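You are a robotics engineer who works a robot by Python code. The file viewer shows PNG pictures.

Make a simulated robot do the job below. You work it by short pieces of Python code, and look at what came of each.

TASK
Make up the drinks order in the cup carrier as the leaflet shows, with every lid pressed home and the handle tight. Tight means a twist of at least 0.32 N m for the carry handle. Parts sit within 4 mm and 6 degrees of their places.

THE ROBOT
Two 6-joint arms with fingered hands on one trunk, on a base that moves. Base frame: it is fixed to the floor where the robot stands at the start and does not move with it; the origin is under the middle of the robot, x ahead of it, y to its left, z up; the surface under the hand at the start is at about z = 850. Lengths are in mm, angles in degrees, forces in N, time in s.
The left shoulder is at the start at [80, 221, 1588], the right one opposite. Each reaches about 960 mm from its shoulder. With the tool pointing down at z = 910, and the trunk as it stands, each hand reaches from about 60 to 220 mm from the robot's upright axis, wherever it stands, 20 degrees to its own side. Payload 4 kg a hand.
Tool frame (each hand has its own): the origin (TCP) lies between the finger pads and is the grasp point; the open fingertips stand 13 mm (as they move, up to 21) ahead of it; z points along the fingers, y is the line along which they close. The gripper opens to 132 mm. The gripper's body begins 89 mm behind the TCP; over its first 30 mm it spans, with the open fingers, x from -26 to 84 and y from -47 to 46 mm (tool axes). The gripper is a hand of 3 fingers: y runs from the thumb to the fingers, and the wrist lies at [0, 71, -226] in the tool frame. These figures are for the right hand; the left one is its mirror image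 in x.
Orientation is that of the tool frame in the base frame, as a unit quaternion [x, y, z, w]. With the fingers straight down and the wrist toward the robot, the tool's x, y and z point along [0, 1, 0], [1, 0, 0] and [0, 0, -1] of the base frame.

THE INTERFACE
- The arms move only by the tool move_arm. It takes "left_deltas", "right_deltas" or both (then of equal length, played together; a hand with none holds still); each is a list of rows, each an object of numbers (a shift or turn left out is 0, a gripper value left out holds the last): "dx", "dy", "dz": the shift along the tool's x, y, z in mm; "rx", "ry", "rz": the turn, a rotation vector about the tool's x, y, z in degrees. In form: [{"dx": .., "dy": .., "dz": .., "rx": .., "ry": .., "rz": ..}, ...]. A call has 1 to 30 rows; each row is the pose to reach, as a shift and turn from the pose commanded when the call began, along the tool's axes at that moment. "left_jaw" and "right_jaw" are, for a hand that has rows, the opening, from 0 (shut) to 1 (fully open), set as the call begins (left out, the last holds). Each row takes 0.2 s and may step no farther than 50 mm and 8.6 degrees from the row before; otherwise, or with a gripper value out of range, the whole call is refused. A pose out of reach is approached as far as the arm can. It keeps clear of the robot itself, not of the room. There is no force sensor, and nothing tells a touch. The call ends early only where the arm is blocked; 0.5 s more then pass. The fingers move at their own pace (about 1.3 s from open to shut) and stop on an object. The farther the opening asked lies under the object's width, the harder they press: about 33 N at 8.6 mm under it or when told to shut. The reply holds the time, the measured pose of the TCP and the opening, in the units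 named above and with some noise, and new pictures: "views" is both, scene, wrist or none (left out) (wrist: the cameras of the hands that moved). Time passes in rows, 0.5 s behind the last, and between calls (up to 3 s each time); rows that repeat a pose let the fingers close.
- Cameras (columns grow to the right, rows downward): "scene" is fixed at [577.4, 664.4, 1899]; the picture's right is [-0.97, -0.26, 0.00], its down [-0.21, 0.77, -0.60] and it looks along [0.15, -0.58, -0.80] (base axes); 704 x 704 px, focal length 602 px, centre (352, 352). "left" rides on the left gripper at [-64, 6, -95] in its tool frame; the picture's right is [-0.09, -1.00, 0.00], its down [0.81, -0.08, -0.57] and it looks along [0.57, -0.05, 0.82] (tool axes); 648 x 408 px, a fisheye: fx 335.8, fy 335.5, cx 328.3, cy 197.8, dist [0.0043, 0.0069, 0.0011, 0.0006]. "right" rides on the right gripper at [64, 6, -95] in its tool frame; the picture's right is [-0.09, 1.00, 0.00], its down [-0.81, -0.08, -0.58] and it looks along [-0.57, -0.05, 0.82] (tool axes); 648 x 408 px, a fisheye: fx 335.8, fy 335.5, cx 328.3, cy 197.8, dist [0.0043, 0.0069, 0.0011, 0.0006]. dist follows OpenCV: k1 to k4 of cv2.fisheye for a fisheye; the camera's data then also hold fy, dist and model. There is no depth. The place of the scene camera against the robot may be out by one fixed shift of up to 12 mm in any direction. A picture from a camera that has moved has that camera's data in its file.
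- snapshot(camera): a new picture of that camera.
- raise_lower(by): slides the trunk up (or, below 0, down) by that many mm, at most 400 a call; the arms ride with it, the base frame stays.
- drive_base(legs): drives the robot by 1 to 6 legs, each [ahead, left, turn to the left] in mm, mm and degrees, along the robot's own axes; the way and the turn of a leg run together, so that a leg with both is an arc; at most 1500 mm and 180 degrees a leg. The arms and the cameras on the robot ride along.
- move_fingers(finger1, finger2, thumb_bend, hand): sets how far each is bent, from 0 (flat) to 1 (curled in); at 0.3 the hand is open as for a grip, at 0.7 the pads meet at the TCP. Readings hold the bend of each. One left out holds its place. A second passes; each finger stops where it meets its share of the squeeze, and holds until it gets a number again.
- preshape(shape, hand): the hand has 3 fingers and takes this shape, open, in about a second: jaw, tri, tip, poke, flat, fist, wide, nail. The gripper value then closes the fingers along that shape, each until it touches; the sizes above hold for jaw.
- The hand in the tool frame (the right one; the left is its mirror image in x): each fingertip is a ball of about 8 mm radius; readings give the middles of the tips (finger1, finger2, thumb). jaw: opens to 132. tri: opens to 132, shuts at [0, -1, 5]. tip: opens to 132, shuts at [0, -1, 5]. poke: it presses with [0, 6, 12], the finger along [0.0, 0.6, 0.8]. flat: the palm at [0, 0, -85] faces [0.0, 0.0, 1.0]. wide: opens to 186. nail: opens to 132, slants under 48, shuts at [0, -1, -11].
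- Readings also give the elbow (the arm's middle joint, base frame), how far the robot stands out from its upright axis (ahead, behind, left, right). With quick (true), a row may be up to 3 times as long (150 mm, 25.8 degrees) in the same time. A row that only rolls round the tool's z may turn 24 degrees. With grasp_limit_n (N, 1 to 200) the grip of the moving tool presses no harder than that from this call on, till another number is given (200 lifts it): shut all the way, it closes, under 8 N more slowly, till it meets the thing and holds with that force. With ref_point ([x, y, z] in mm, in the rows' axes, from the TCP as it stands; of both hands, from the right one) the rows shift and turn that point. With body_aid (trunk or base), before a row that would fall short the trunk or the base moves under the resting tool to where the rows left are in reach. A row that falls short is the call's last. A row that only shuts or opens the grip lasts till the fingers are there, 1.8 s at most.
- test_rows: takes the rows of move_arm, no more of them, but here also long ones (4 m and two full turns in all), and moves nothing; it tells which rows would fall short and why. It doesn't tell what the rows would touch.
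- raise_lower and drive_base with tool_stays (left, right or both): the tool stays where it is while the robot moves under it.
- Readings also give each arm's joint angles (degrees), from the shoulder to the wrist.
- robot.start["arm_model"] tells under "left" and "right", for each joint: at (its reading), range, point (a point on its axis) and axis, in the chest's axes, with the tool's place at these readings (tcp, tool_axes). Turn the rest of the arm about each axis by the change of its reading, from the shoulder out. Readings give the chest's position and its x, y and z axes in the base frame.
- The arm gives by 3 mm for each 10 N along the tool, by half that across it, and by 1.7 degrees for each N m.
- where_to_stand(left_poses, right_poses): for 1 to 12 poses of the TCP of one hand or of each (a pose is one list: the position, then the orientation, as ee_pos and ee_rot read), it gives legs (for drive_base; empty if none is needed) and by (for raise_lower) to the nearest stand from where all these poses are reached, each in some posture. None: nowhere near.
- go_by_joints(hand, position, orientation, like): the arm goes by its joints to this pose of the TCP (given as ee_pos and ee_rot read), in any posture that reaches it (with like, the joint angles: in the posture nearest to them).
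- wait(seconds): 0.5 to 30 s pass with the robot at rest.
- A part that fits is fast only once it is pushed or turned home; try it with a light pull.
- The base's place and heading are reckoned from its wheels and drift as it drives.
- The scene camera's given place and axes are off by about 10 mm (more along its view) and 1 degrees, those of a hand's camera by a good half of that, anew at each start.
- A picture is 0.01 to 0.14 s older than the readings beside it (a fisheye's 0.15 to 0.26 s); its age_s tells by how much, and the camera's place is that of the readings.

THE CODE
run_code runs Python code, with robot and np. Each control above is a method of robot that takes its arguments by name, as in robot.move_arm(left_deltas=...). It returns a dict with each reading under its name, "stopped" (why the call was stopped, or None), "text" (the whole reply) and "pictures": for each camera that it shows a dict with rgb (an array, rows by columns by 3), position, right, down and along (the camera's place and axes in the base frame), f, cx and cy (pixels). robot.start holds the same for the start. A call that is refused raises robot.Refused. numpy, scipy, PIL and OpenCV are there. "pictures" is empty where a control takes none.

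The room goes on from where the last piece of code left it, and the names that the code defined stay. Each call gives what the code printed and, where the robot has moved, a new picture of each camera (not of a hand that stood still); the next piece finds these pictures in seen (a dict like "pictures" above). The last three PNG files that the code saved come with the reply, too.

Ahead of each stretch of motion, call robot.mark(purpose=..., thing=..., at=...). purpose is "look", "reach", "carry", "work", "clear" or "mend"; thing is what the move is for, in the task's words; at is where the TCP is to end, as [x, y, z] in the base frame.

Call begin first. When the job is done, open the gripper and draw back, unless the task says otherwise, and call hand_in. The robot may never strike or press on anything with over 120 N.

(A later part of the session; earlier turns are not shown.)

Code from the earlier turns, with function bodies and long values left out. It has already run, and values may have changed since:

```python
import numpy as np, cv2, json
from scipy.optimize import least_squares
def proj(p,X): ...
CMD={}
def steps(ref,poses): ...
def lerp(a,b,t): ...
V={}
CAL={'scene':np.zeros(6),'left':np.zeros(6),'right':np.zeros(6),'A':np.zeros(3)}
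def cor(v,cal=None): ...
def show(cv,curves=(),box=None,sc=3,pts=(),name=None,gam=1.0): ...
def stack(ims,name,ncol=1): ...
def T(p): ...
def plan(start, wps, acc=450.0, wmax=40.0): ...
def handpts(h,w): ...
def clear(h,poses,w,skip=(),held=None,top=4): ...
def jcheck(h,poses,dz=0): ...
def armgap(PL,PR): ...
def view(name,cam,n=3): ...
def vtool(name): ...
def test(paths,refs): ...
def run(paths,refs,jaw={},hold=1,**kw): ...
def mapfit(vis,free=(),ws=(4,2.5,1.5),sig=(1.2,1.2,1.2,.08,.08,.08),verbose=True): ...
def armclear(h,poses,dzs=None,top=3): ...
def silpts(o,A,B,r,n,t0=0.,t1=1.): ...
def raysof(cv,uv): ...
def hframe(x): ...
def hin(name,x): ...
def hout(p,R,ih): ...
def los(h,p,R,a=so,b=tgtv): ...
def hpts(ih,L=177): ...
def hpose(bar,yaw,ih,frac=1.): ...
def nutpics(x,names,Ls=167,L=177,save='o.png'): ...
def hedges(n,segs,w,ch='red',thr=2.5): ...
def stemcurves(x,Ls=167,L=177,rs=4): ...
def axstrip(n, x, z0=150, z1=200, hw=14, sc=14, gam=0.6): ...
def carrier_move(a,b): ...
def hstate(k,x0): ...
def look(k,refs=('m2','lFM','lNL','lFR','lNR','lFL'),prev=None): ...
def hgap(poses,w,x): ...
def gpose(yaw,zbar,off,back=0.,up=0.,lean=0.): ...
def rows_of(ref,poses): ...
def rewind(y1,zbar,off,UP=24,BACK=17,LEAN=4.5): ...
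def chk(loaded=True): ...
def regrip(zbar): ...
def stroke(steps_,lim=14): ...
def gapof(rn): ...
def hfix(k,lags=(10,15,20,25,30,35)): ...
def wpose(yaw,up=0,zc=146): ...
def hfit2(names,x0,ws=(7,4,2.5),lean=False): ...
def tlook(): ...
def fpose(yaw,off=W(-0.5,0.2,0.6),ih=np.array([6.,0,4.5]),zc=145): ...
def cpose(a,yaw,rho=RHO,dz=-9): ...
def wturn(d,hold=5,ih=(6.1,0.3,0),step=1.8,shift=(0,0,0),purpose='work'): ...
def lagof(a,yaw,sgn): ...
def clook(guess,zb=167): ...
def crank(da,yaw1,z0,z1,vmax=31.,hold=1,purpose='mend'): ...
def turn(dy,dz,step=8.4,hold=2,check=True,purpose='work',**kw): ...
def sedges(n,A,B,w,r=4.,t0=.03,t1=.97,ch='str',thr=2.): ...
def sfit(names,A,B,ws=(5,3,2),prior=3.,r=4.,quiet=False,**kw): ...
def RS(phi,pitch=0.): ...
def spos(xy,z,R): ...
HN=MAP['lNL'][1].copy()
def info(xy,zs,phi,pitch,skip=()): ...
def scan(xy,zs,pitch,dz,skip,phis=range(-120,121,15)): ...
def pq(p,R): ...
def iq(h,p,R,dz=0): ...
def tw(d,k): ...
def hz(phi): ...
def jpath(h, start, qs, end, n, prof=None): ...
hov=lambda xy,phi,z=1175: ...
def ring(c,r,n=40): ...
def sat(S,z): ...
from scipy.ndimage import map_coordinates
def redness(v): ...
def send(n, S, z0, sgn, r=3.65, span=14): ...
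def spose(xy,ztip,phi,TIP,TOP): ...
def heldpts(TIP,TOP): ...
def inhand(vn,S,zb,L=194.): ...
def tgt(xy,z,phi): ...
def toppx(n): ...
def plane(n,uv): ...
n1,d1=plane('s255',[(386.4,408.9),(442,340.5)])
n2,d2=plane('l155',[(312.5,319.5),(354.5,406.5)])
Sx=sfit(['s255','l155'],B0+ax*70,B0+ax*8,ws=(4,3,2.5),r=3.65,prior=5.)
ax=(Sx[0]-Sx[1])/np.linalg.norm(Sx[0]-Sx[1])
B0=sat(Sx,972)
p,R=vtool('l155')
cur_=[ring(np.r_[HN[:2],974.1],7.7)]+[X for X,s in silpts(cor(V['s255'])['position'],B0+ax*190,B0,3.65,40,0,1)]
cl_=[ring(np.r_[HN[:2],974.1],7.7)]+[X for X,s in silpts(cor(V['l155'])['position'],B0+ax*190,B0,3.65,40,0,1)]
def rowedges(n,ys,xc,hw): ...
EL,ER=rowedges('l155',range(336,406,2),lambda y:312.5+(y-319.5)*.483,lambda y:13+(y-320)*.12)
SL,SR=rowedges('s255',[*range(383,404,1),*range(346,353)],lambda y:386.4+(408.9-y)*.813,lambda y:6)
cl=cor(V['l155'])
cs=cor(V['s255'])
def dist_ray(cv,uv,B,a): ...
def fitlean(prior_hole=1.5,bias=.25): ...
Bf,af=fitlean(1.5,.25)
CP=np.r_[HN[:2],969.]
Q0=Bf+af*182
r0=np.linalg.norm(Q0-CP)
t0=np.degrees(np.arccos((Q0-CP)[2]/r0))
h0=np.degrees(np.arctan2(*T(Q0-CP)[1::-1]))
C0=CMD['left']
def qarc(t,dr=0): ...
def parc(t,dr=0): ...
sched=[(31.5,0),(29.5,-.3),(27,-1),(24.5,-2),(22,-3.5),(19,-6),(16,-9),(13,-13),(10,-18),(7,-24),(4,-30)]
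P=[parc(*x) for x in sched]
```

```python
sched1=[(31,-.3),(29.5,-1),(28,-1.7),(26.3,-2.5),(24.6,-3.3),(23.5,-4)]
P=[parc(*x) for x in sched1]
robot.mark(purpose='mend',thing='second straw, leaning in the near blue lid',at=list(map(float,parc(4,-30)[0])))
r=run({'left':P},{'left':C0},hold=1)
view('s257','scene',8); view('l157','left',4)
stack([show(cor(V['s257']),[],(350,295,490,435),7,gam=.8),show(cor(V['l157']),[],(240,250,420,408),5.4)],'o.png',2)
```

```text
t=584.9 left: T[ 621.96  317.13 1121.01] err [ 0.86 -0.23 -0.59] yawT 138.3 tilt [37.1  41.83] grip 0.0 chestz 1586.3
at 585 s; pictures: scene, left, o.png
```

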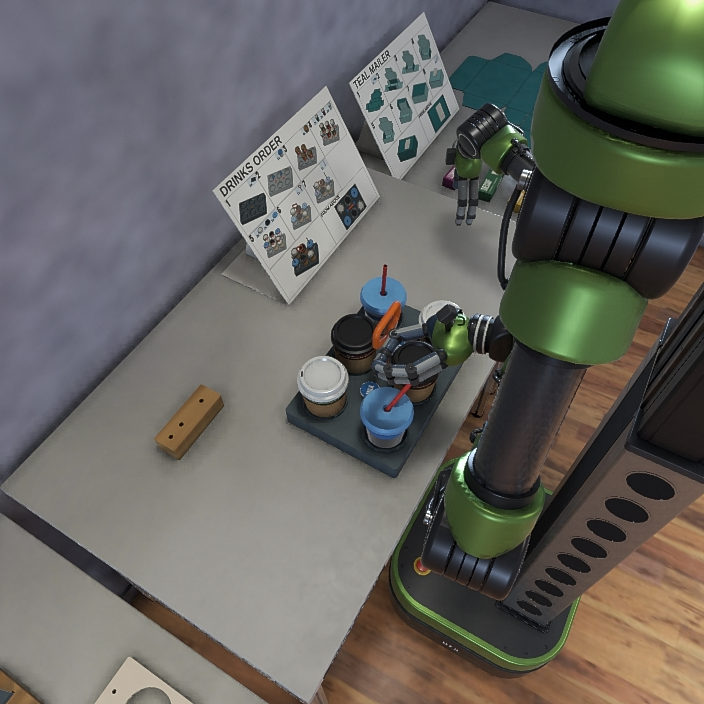

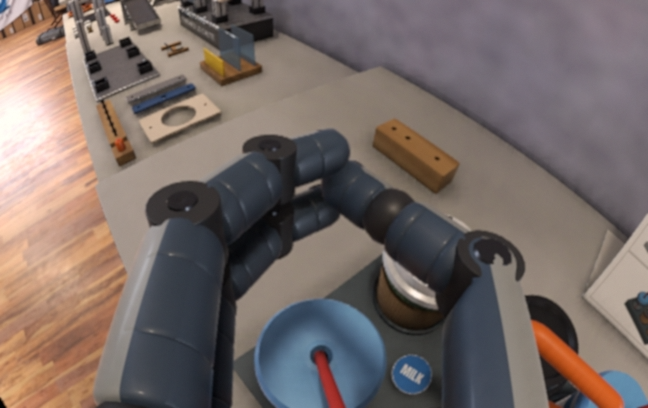

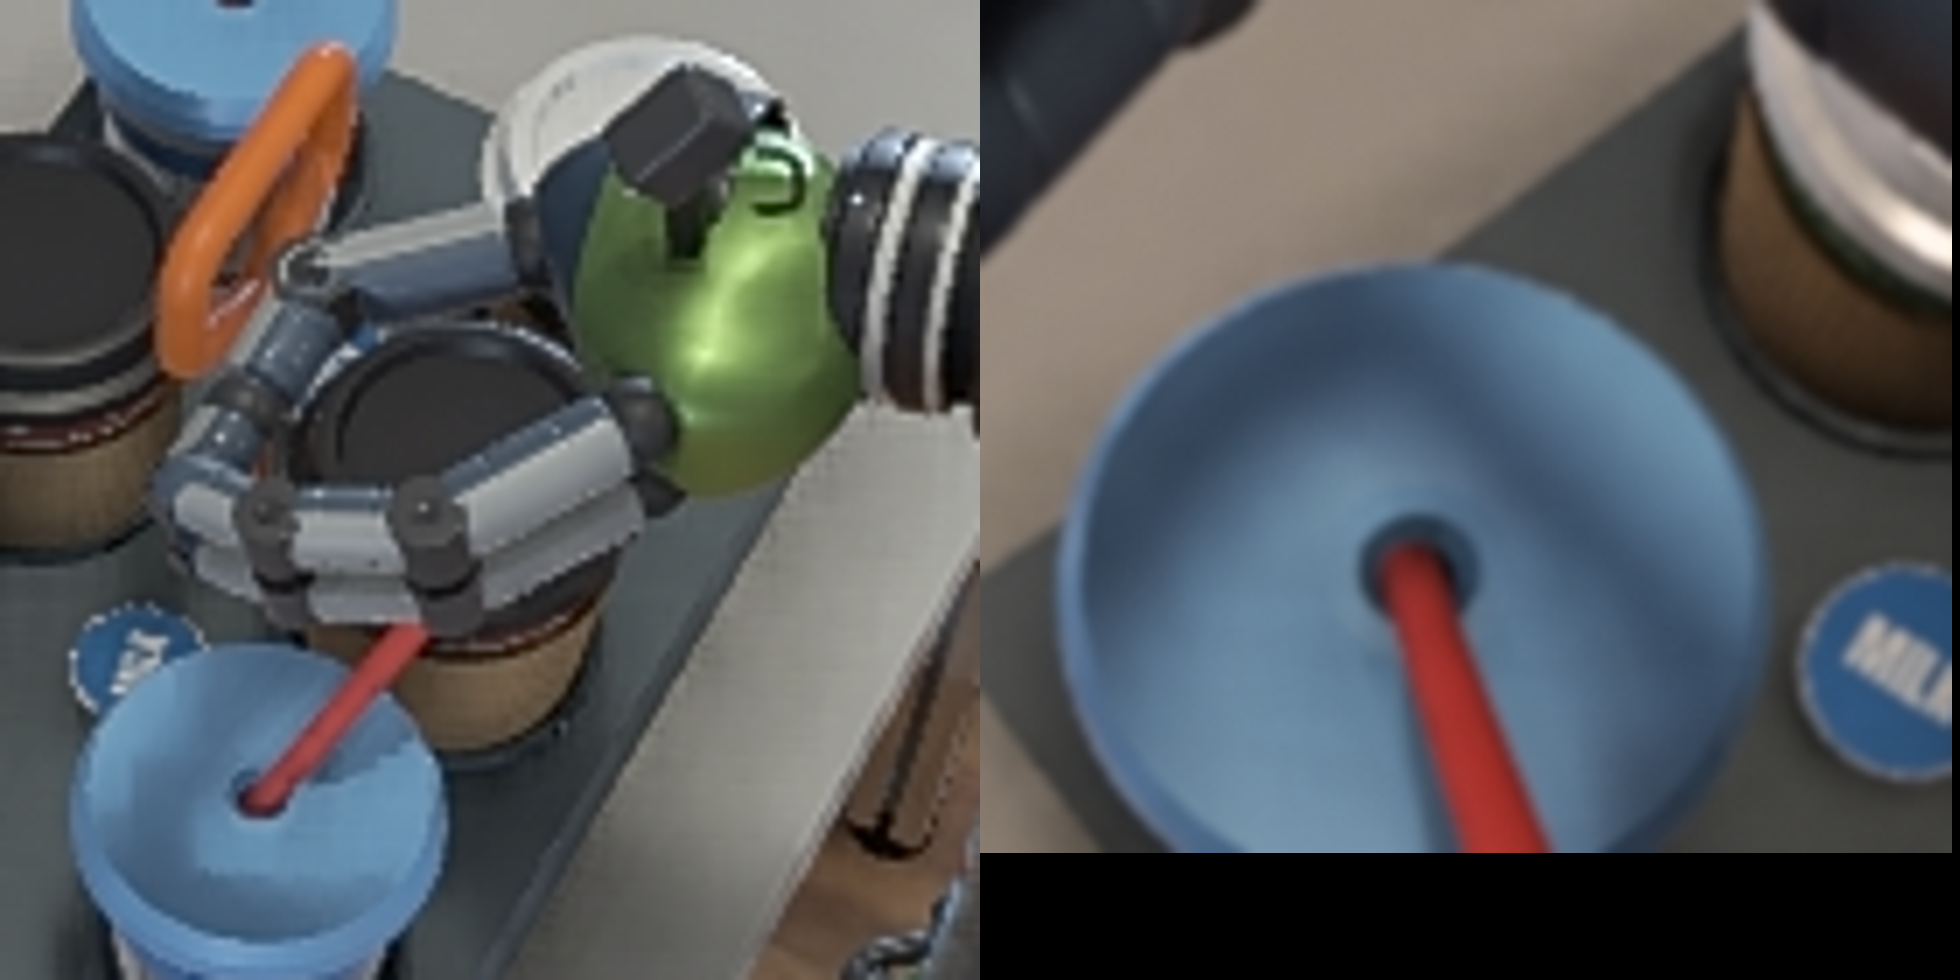

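```python
CAL['l157']=CAL['l155'].copy(); mapfit({'l157':['lNL','m1']})
cl=cor(V['l157']); cs=cor(V['s257']); p,R=vtool('l157'); e=p-CMD['left'][0]; print('e',T(e))
EL,ER=rowedges('l157',range(366,406,2),lambda y:320.5+(y-355)*.31,lambda y:12+(y-355)*.08)
SL,SR=rowedges('s257',range(388,404),lambda y:387+(408.7-y)*.92,lambda y:6)
for ph in (100,1.5,.3): Bf,af=fitlean(ph,.25)
Bf,af=fitlean(.6,.25)
ss=np.arange(0,200,10.); X=Bf+ss[:,None]*af
stack([show(cs,[X],(350,295,490,435),7,gam=.8),show(cl,[X],(240,250,420,408),5.4)],'o.png',2)
print(list(zip(ss,proj(cs,X).round().tolist())))
```

```text
l157 [-2.62  1.5   0.79] [ 0.11 -0.11 -0.03] [('lNL', 17, 0.2), ('lNL', 49, 0.12), ('m1', 29, 0.35)]
e [-1.68  0.99  0.06]
at 971 [1.19 5.02] tilt 38.3 heading -122.4 rms 0.94 sb 0.1 top in tool [  30.   -22.2 -126.9] [  48.9  -19.5 -103.9]
at 971 [-0.17  1.43] tilt 34.6 heading -124.1 rms 1.07 sb 0.16 top in tool [  21.7  -18.8 -123.1] [  42.1  -16.8 -101.1]
at 971 [-0.34  0.58] tilt 33.8 heading -124.8 rms 1.36 sb 0.16 top in tool [  19.9  -17.6 -122. ] [  40.6  -15.9 -100.4]
at 971 [-0.35  0.84] tilt 34.0 heading -124.5 rms 1.18 sb 0.16 top in tool [  20.4  -18.1 -122.3] [  41.   -16.3 -100.6]
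[(np.float64(0.0), [387.0, 410.0]), (np.float64(10.0), [390.0, 407.0]), (np.float64(20.0), [393.0, 403.0]), (np.float64(30.0), [396.0, 399.0]), (np.float64(40.0), [399.0, 396.0]), (np.float64(50.0), [402.0, 392.0]), (np.float64(60.0), [405.0, 388.0]), (np.float64(70.0), [409.0, 384.0]), (np.float64(80.0), [412.0, 381.0]), (np.float64(90.0), [415.0, 377.0]), (np.float64(100.0), [418.0, 373.0]), (np.float64(110.0), [422.0, 369.0]), (np.float64(120.0), [425.0, 365.0]), (np.float64(130.0), [429.0, 361.0]), (np.float64(140.0), [432.0, 357.0]), (np.float64(150.0), [436.0, 352.0]), (np.float64(160.0), [439.0, 348.0]), (np.float64(170.0), [443.0, 344.0]), (np.float64(180.0), [447.0, 340.0]), (np.float64(190.0), [450.0, 335.0])]
at 585 s; pictures: o.png
```

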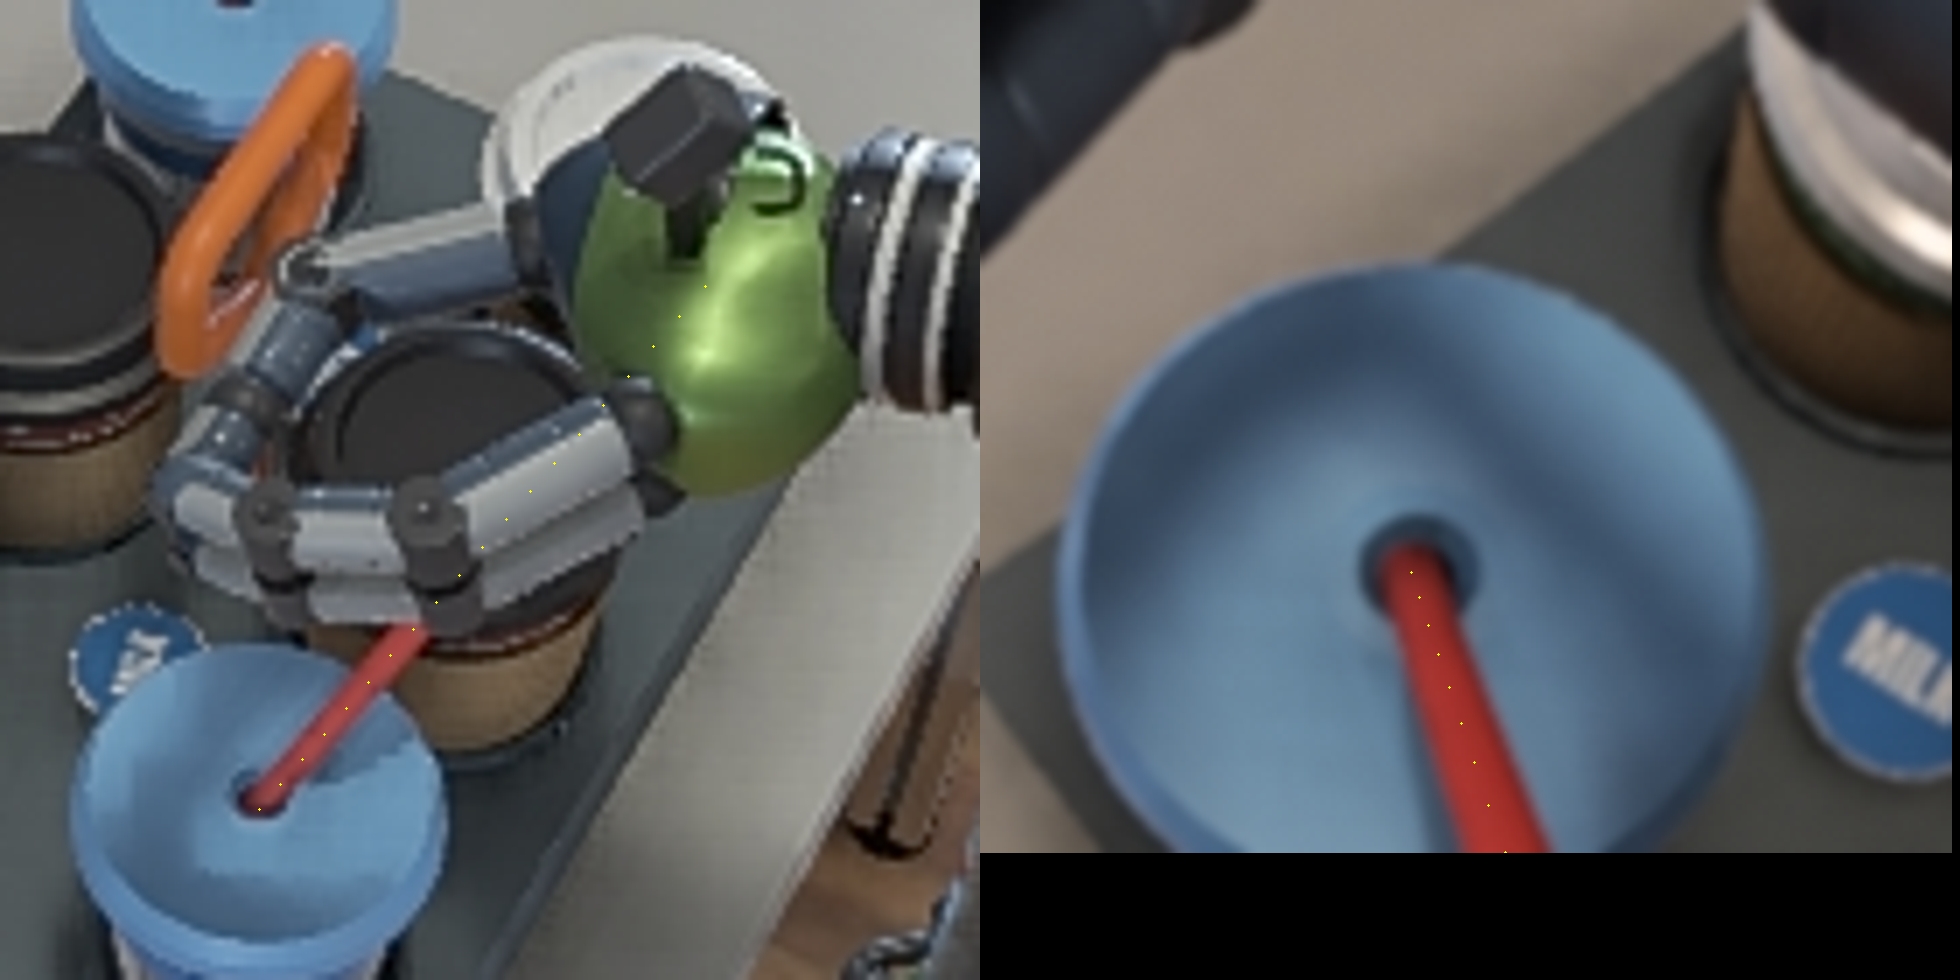

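```python
c0=CMD['left']; tp=c0[0]+c0[1]@np.array([-3,-15,-50.])
P=plan(c0,[(tp,c0[1],70)]); print(T(tp),len(P),jcheck('left',P),armgap(P,[CMD['right']]))
r=run({'left':P},{'left':c0},hold=2)
view('s258','scene',8); view('l158','left',4)
stack([show(cor(V['s258']),[X],(360,290,500,430),7,gam=.8),show(cor(V['l158']),[],(200,220,420,408),4.4)],'o.png',2)
```

```text
[ 600.11  271.45 1135.23] 5 margin 17 maxstep 2 elbow z 1227 q [-90. -23.   0. 113. 100.  97.   9.] 90
t=586.7 left: T[ 599.9   270.55 1134.74] err [-0.21 -0.9  -0.49] yawT 138.2 tilt [37.1 41.8] grip 0.0 chestz 1586.3
at 587 s; pictures: scene, left, o.png
```

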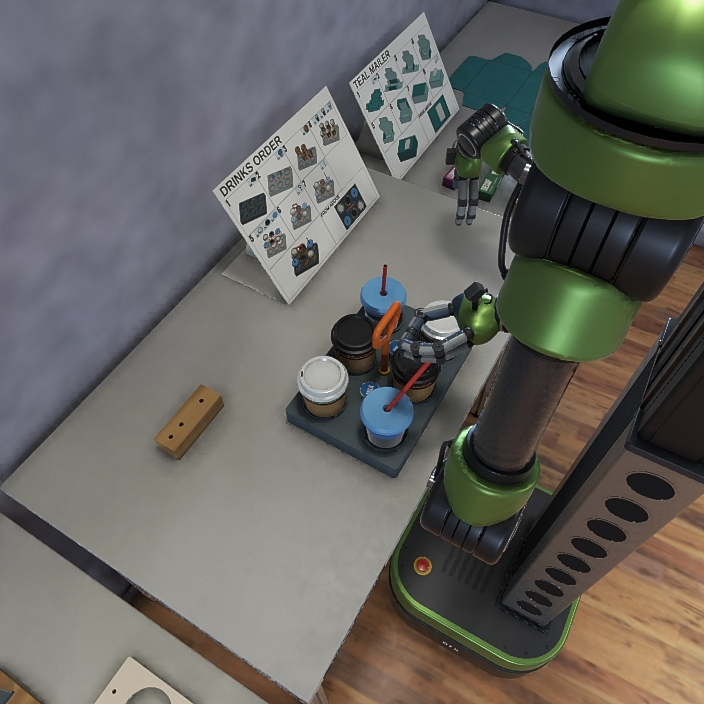

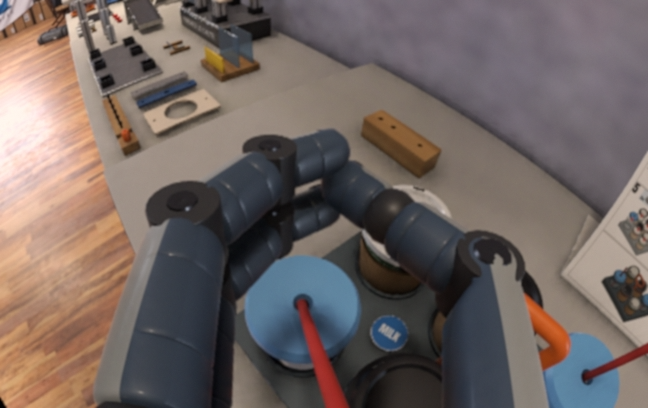

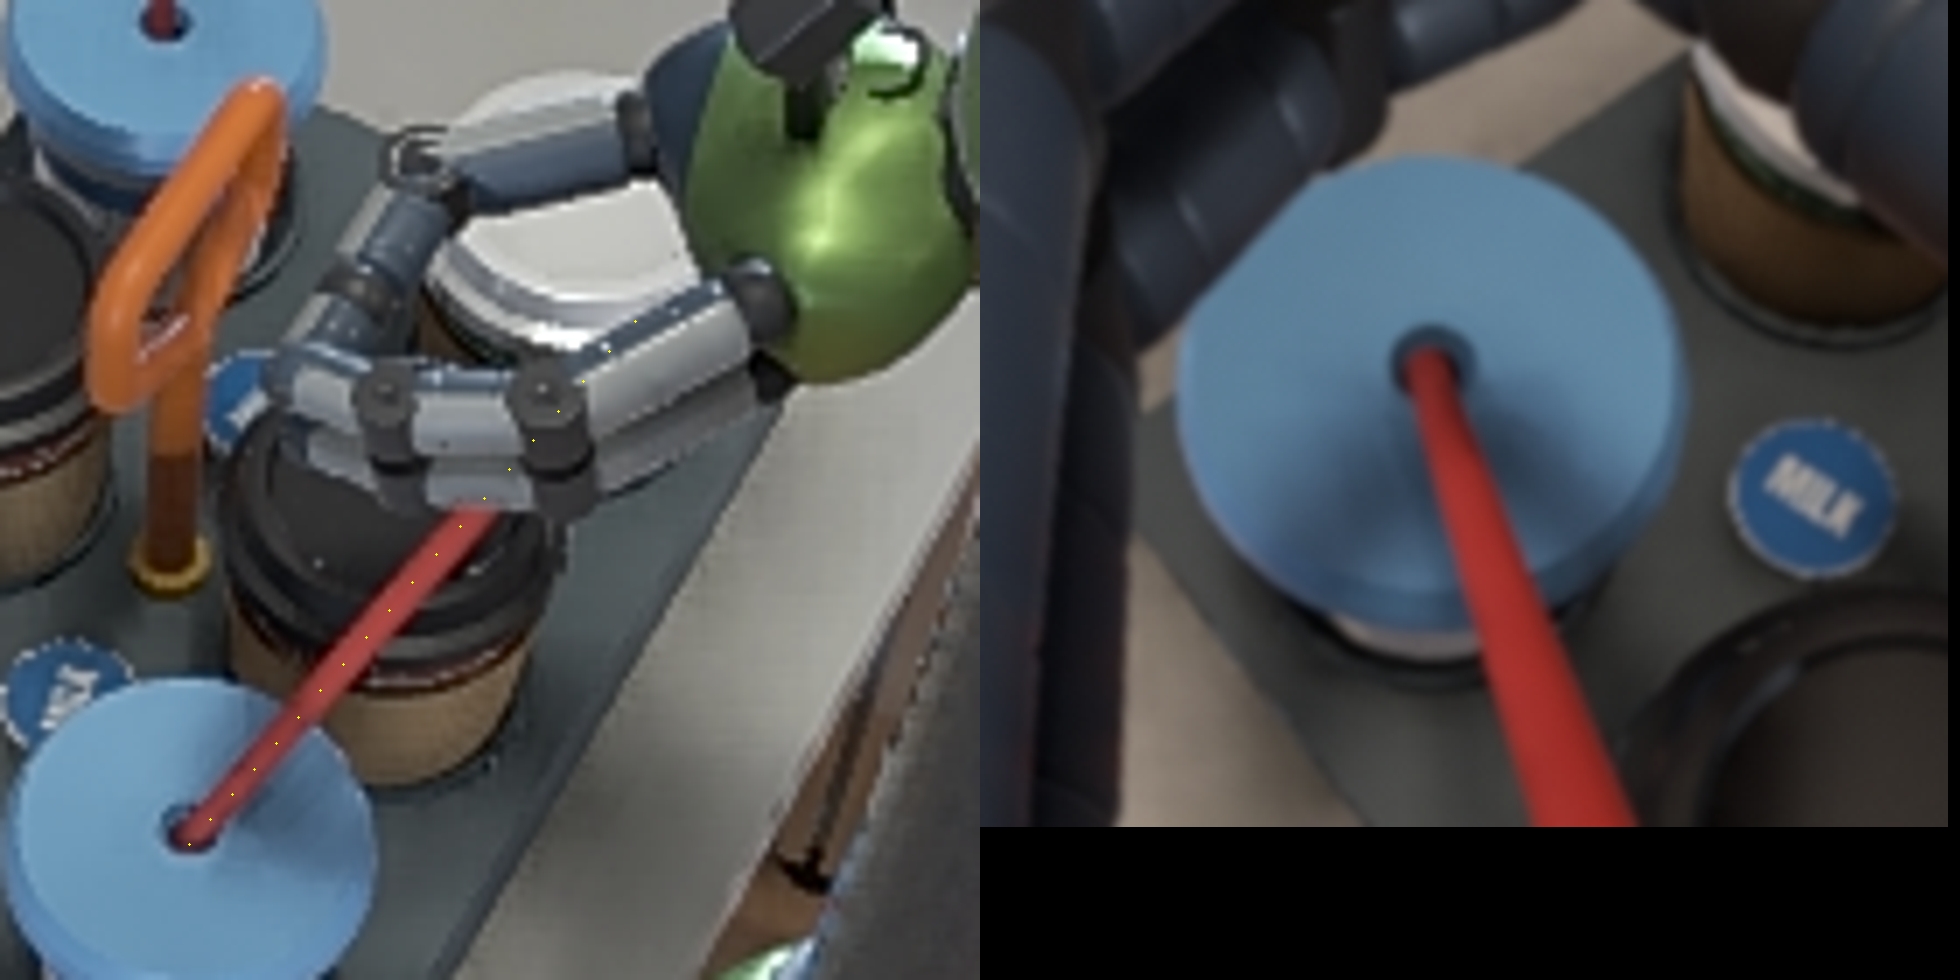

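```python
CAL['l158']=CAL['l155'].copy(); mapfit({'l158':['lNL','m1','lFL']})
E157=(EL.copy(),ER.copy())
E158=rowedges('l158',range(314,406,2),lambda y:302.5+(y-303)*.335,lambda y:11+(y-303)*.085)
ES=rowedges('s258',range(366,404),lambda y:387+(408.7-y)*.90,lambda y:6)
E155=rowedges('l155',range(336,406,2),lambda y:312.5+(y-319.5)*.483,lambda y:13+(y-320)*.12)
ES5=rowedges('s255',[*range(383,404,1),*range(346,353)],lambda y:386.4+(408.9-y)*.813,lambda y:6)
def fitlean2(obs,ph=1.,r=3.65,quiet=False):
    cvs={n:cor(V[n]) for n in obs}
    def f(x):
        B=np.r_[x[:2],971]; a=np.r_[x[2:4],1]; a/=np.linalg.norm(a); o=[]
        for i,(n,Es) in enumerate(obs.items()):
            cv=cvs[n]
            for j,E in enumerate(Es):
                sd,t=dist_ray(cv,E,B,a)
                if cv['cam']!='scene':
                    d=raysof(cv,E); th=np.arccos(d@cv['along']); k=cv['f']*th/np.sin(th)
                else: k=cv['f']
                o.append(((np.abs(sd)-r)*k/t-x[4+2*i]-(1-2*j)*x[5+2*i])/.3)
        return np.r_[np.concatenate(o),(x[:2]-HN[:2])/ph*3,(x[4::2]-.2)/.15*3,x[5::2]/.5*3]
    s=least_squares(f,np.r_[Bf[:2],af[:2]/af[2],np.zeros(2*len(obs))],loss='soft_l1'); x=s.x; a=np.r_[x[2:4],1]; a/=np.linalg.norm(a); B=np.r_[x[:2],971]
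    if not quiet: print(list(obs),'at 971',T(B-HN)[:2],'tilt',np.degrees(np.arccos(a[2])).round(1),'heading',np.degrees(np.arctan2(*T(a)[1::-1])).round(1),'rms',np.sqrt(np.mean(f(x)**2)).round(2),x[4:].round(2))
    return B,a
for ph in (100,1.):
    Bn,an=fitlean2({'l157':E157,'l158':E158,'s258':ES},ph); Bo,ao=fitlean2({'l155':E155,'s255':ES5},ph)
for nm,B,a in (('l155',Bo,ao),('l157',Bn,an),('l158',Bn,an)):
    p,R=vtool(nm); print(nm,[(s_,(R.T@(B+a*s_-p)).round().astype(int).tolist(),proj(cor(V[nm]),B+a*s_).round().astype(int).tolist()) for s_ in (120,140,160,170,180,190)])
print([(s_,proj(cor(V['s258']),Bn+an*s_).round(1).tolist()) for s_ in (160,170,180,190)])
stack([show(cor(V['s258']),[],(415,310,485,380),14,gam=.7),show(cor(V['s255']),[],(415,310,485,380),14,gam=.7)],'o.png',2)
```

```text
l158 [-0.66  2.89  2.13] [ 0.04 -0.09 -0.07] [('lNL', 22, 0.2), ('lNL', 18, 0.13), ('lNL', 13, 0.28), ('m1', 27, 0.41), ('lFL', 14, 0.15), ('lFL', 8, 0.57)]
['l157', 'l158', 's258'] at 971 [-0.52  1.78] tilt 37.2 heading -122.1 rms 0.52 [ 0.13  0.15  0.19 -0.06  0.23  0.4 ]
['l155', 's255'] at 971 [-1.55 -1.71] tilt 31.1 heading -123.8 rms 0.87 [ 0.2  -0.01  0.16  0.86]
['l157', 'l158', 's258'] at 971 [-0.81  0.9 ] tilt 37.0 heading -122.2 rms 0.59 [0.16 0.23 0.21 0.01 0.24 0.45]
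['l155', 's255'] at 971 [-1.13 -0.31] tilt 31.6 heading -123.4 rms 0.94 [ 0.16 -0.    0.17  0.77]
l155 [(120, [53, -8, -48], [342, 383]), (140, [38, -10, -62], [353, 405]), (160, [24, -11, -76], [369, 435]), (170, [17, -12, -82], [380, 455]), (180, [9, -12, -89], [393, 479]), (190, [2, -13, -96], [409, 508])]
l157 [(120, [73, -17, -76], [360, 465]), (140, [60, -19, -91], [374, 499]), (160, [47, -21, -106], [392, 542]), (170, [41, -21, -113], [403, 567]), (180, [34, -22, -121], [416, 595]), (190, [28, -23, -128], [431, 627])]
l158 [(120, [78, -2, -26], [320, 362]), (140, [65, -4, -41], [327, 380]), (160, [52, -6, -57], [336, 404]), (170, [45, -7, -64], [341, 419]), (180, [39, -8, -72], [347, 436]), (190, [32, -8, -79], [355, 455])]
[(160, [441.6, 346.9]), (170, [445.3, 342.6]), (180, [449.1, 338.3]), (190, [452.9, 333.9])]
at 587 s; pictures: o.png
```

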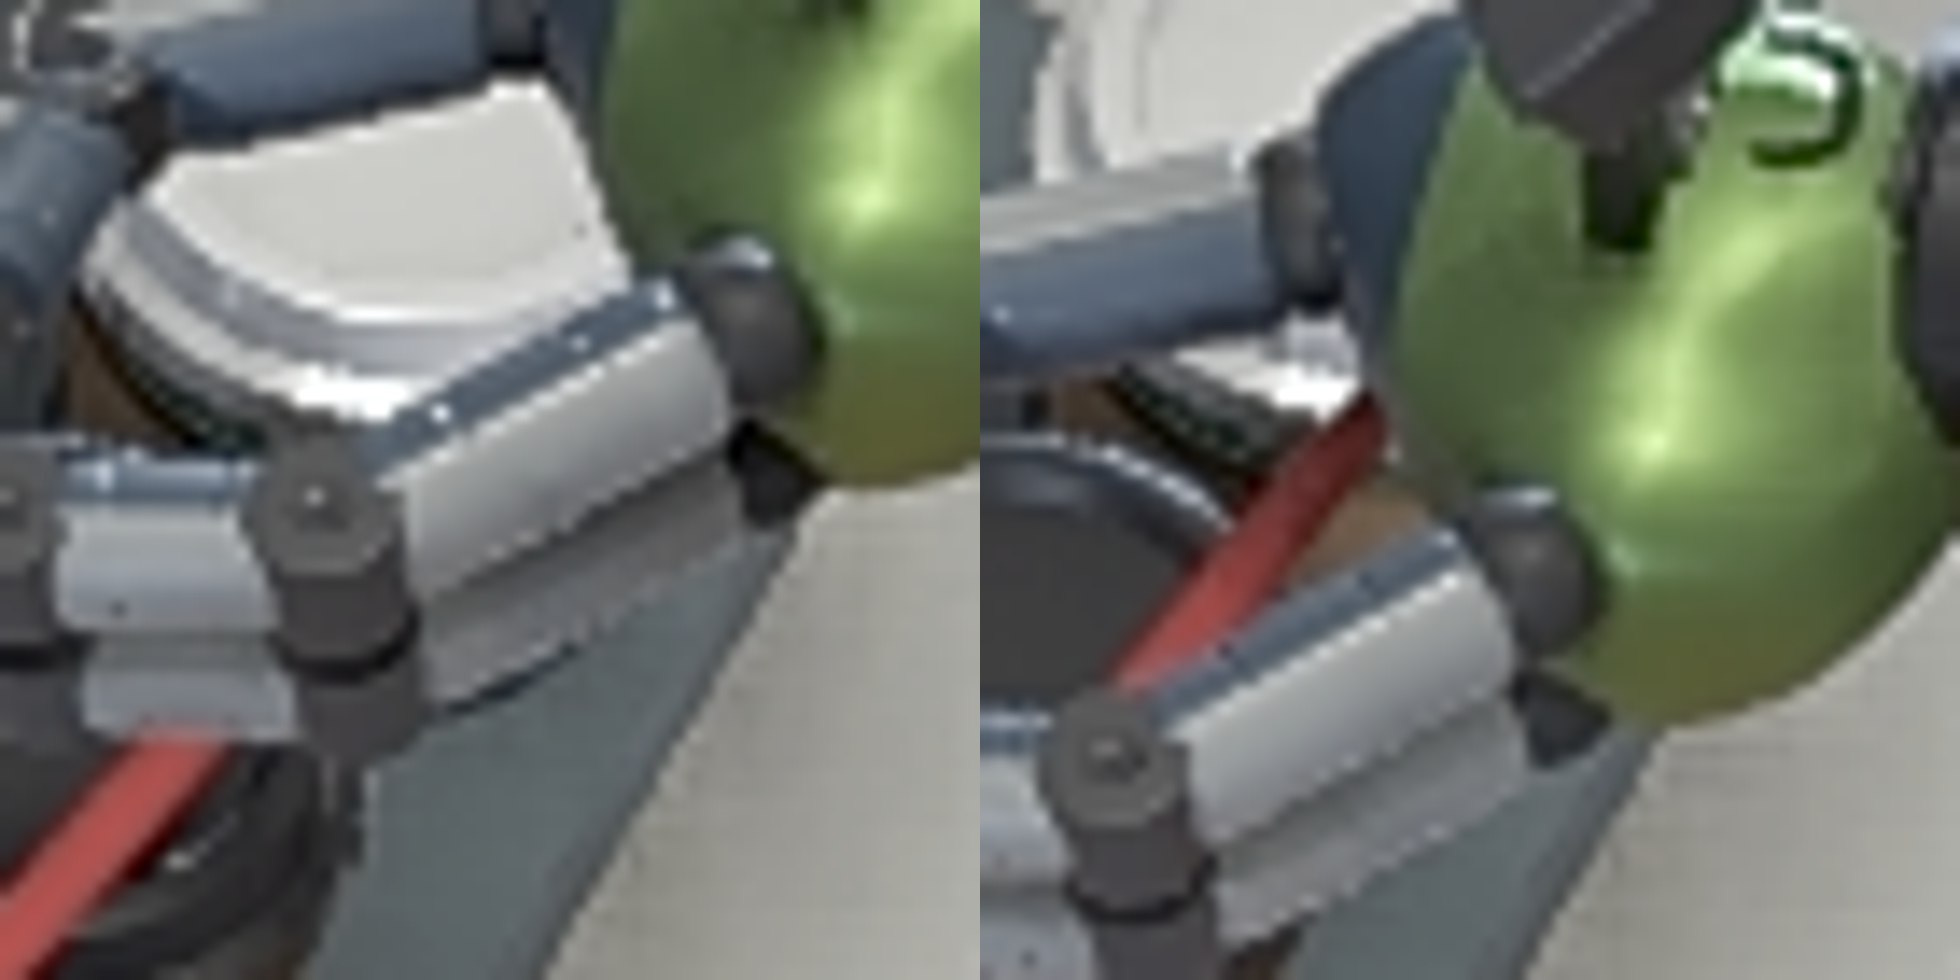

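```python
Bn,an=fitlean2({'l157':E157,'l158':E158,'s258':ES},1.5)
hl=hz(-122.2); c0=CMD['left']; e=vtool('l158')[0]-c0[0]; print('e',T(e))
STRAW=Bn+np.arange(0,193,3.)[:,None]*an
def sgap(poses,w,S=STRAW):
    P_,r_=handpts('left',w); dense=[poses[0]]+[lerp(a,b,t) for a,b in zip(poses,poses[1:]) for t in (.25,.5,.75,1)]
    g=[(np.linalg.norm((p+e+P_@R.T)[:,None]-S[None],axis=2).min(1)-r_-3.65).min() for p,R in dense]; return np.round(g[::4]).astype(int).tolist(),round(min(g),1)
def nose(d,z,R): return (np.r_[Bn[:2],z]+hl*d-R@np.array([0,-1.,4.5])-e*[1,1,.5],R)   # d: notch behind the hole
for phi,pit in ((48,4),(52,4),(56,4),(52,8)):
    Rn=RS(phi,pit); A_=nose(74,1024,Rn); B_=nose(14,1024,Rn)
    P=plan(c0,[(nose(62,1095,Rn)[0],Rn,110,25),(A_[0],Rn,100)])
    print(phi,pit,len(P),sgap([c0]+P,44),sgap([A_,A_],2)[1],clear('left',P+[B_],44,skip=('T2',)),armclear('left',P+[B_],top=2),jcheck('left',P),armgap(P,[CMD['right']]),test({'left':P+[B_]},{'left':c0})[:160])
```

```text
['l157', 'l158', 's258'] at 971 [-0.78  1.04] tilt 37.0 heading -122.2 rms 0.56 [ 0.15  0.2   0.21 -0.01  0.24  0.45]
e [-0.78  1.82  1.58]
48 4 8 ([14, 12, 14, 26, 21, 17, 19, 20, 22], np.float64(11.1)) 8.0 {'cNL': 25, 'cNM': 26, 'handle': 37, 'cNR': 53} {'cNM': 61, 'slNM': 87} margin 9 maxstep 6 elbow z 1211 q [-98. -10.   0.  76.  99. 103.  28.] 82 ok
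52 4 8 ([14, 12, 13, 26, 22, 17, 19, 21, 23], np.float64(10.8)) 8.5 {'cNM': 23, 'cNL': 25, 'handle': 34, 'cNR': 52} {'cNM': 55, 'slNM': 82} margin 10 maxstep 7 elbow z 1210 q [-96.  -8.   0.  75. 100. 104.  28.] 73 ok
56 4 8 ([14, 11, 13, 25, 21, 18, 19, 22, 24], np.float64(10.5)) 9.1 {'cNM': 21, 'cNL': 25, 'handle': 31, 'cNR': 49} {'cNM': 49, 'cNR': 76} margin 8 maxstep 7 elbow z 1210 q [-94.  -6.   0.  73. 101. 106.  28.] 65 ok
52 8 8 ([14, 12, 14, 24, 22, 17, 19, 21, 23], np.float64(11.6)) 8.0 {'cNL': 25, 'cNM': 31, 'handle': 34, 'stem': 55} {'cNM': 61, 'slNM': 90} margin 11 maxstep 6 elbow z 1211 q [-96.  -9.   0.  79. 102. 103.  28.] 69 ok
at 587 s; pictures: scene
```

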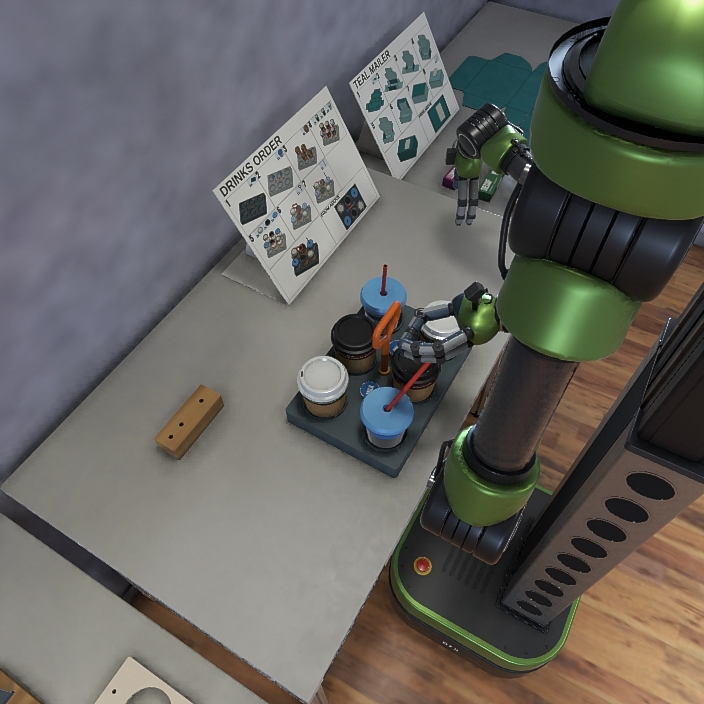

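```python
Rn=RS(52,5); A_=nose(74,1024,Rn)
P=plan(c0,[(nose(62,1100,Rn)[0],Rn,100,25),(A_[0],Rn,100)])
robot.mark(purpose='mend',thing='second straw, wedged at a slant in the near blue lid',at=list(map(float,nose(14,1024,Rn)[0])))
r=run({'left':P},{'left':c0},jaw={'left':44},hold=2)
view('s259','scene',8); view('l159','left',4); print(r['left_joint angles'])
CAL['l159']=CAL['l158'].copy(); mapfit({'l159':['lNL','lFL']})
p,R=vtool('l159'); print('e',T(p-CMD['left'][0]),[(s_,(R.T@(Bn+an*s_-p)).round(1).tolist()) for s_ in (60,70,80,90,180)])
X=Bn+np.arange(0,200,10.)[:,None]*an
stack([show(cor(V['s259']),[X],(360,310,500,450),6.5,gam=.8),show(cor(V['l159']),[X],(200,0,480,280),3.3)],'o.png',2)
```

```text
t=588.8 left: T[ 567.53  233.41 1023.43] err [-0.39 -1.03 -0.17] yawT 141.8 tilt [35.32 44.84] grip 43.6 chestz 1586.9
[-96.5, -8.3, 0.0, 75.7, 100.6, 104.8, 27.8]
l159 [-0.73  2.26  2.68] [-0.05 -0.05 -0.02] [('lNL', 22, 0.21), ('lNL', 22, 0.27), ('lNL', 13, 0.17), ('lFL', 33, 0.25), ('lFL', 72, 0.17), ('lFL', 60, 0.4)]
e [-1.    1.22  2.6 ] [(60, [3.6, 3.2, 43.2]), (70, [-3.8, 2.6, 36.6]), (80, [-11.3, 2.0, 29.9]), (90, [-18.7, 1.3, 23.2]), (180, [-85.6, -4.4, -36.7])]
at 589 s; pictures: scene, left, o.png
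```

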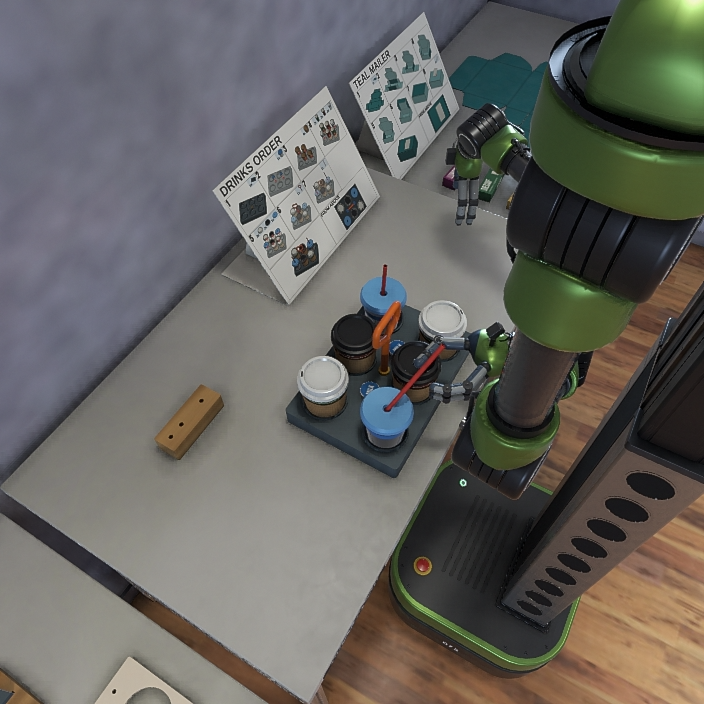

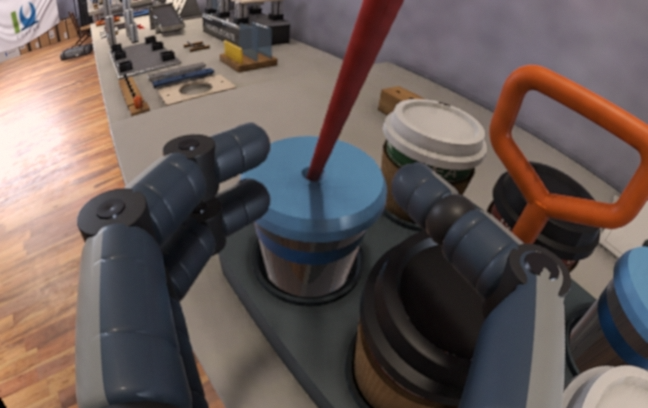

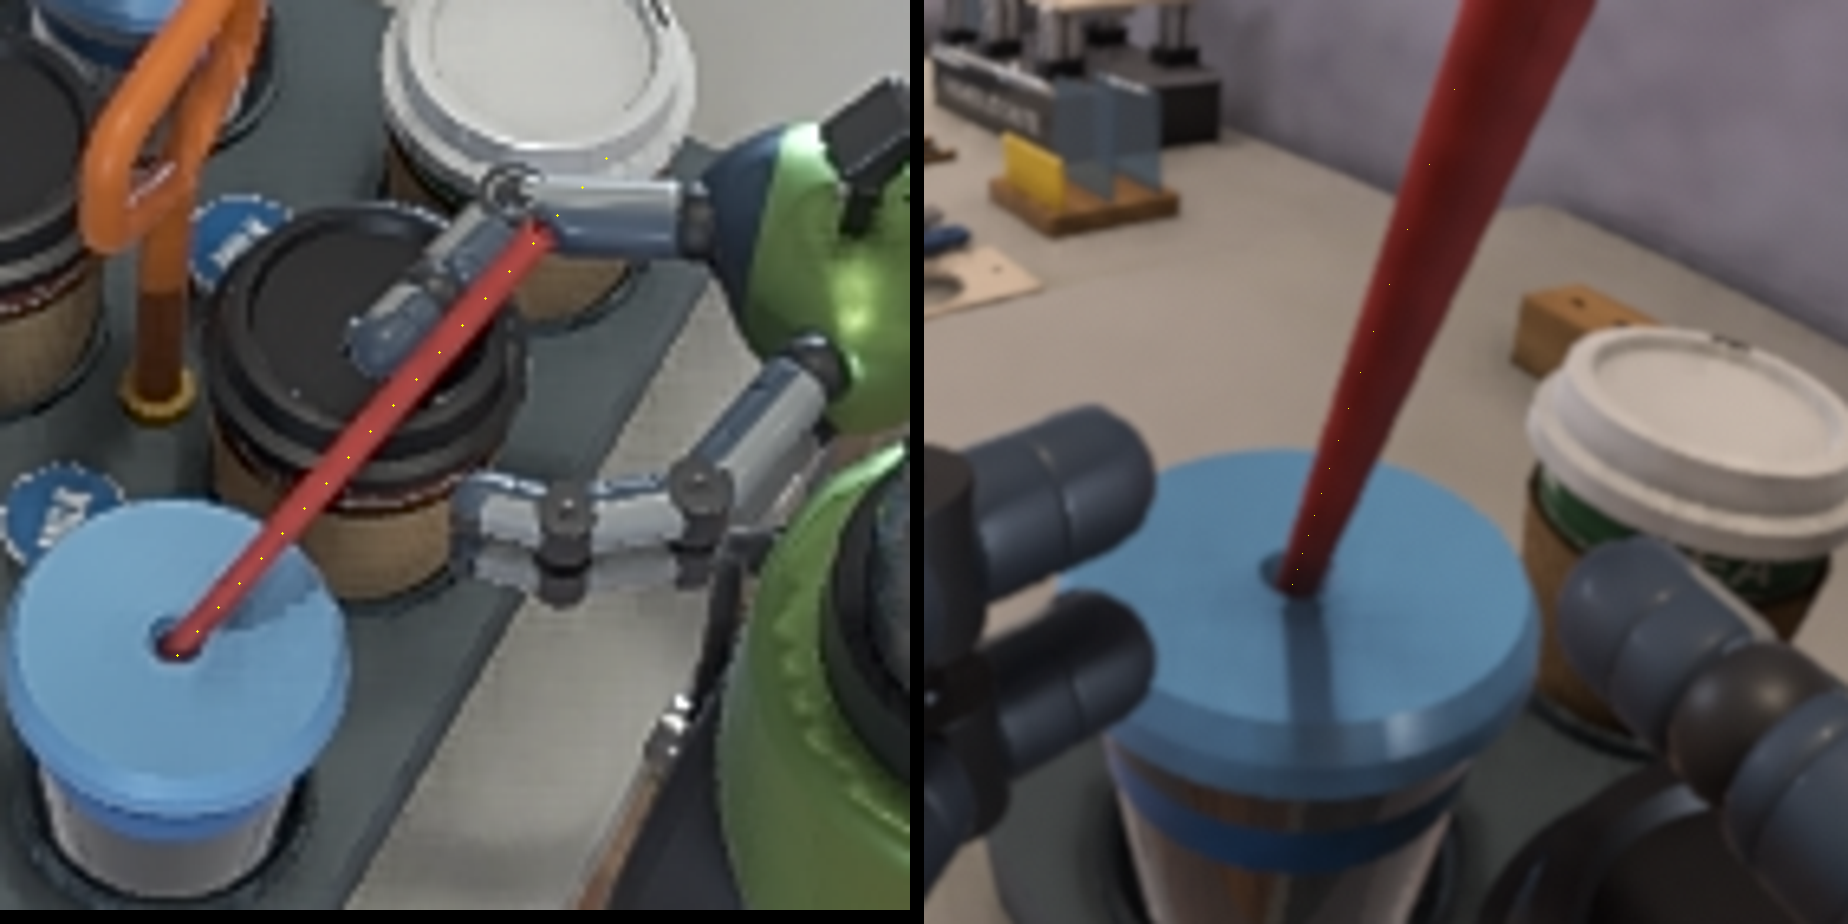

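```python
c0=CMD['left']; sh=c0[1]@np.array([0,-1.,0])
ds=(74,73,69,63,57,51,45,39,33,27,22,18,16)
P=[(c0[0]+hl*(d-74)+sh*min(1,i/2),c0[1]) for i,d in enumerate(ds)]
r=run({'left':P},{'left':c0},jaw={'left':2},hold=2)
view('s260','scene',8); view('l160','left',4); print(r['left_fingertips'])
stack([show(cor(V['s260']),[],(345,320,485,460),6.5,gam=.8),show(cor(V['l160']),[],(200,40,480,320),3.3)],'o.png',2)
```

```text
t=593.3 left: T[ 598.88  281.38 1022.04] err [-0.73 -1.52 -1.56] yawT 141.8 tilt [35.27 44.87] grip 0.0 chestz 1586.9
[[-11.5, 5.2, 4.3], [11.9, 4.3, 4.6], [0.6, -3.3, 2.7]]
at 593 s; pictures: scene, left, o.png
```

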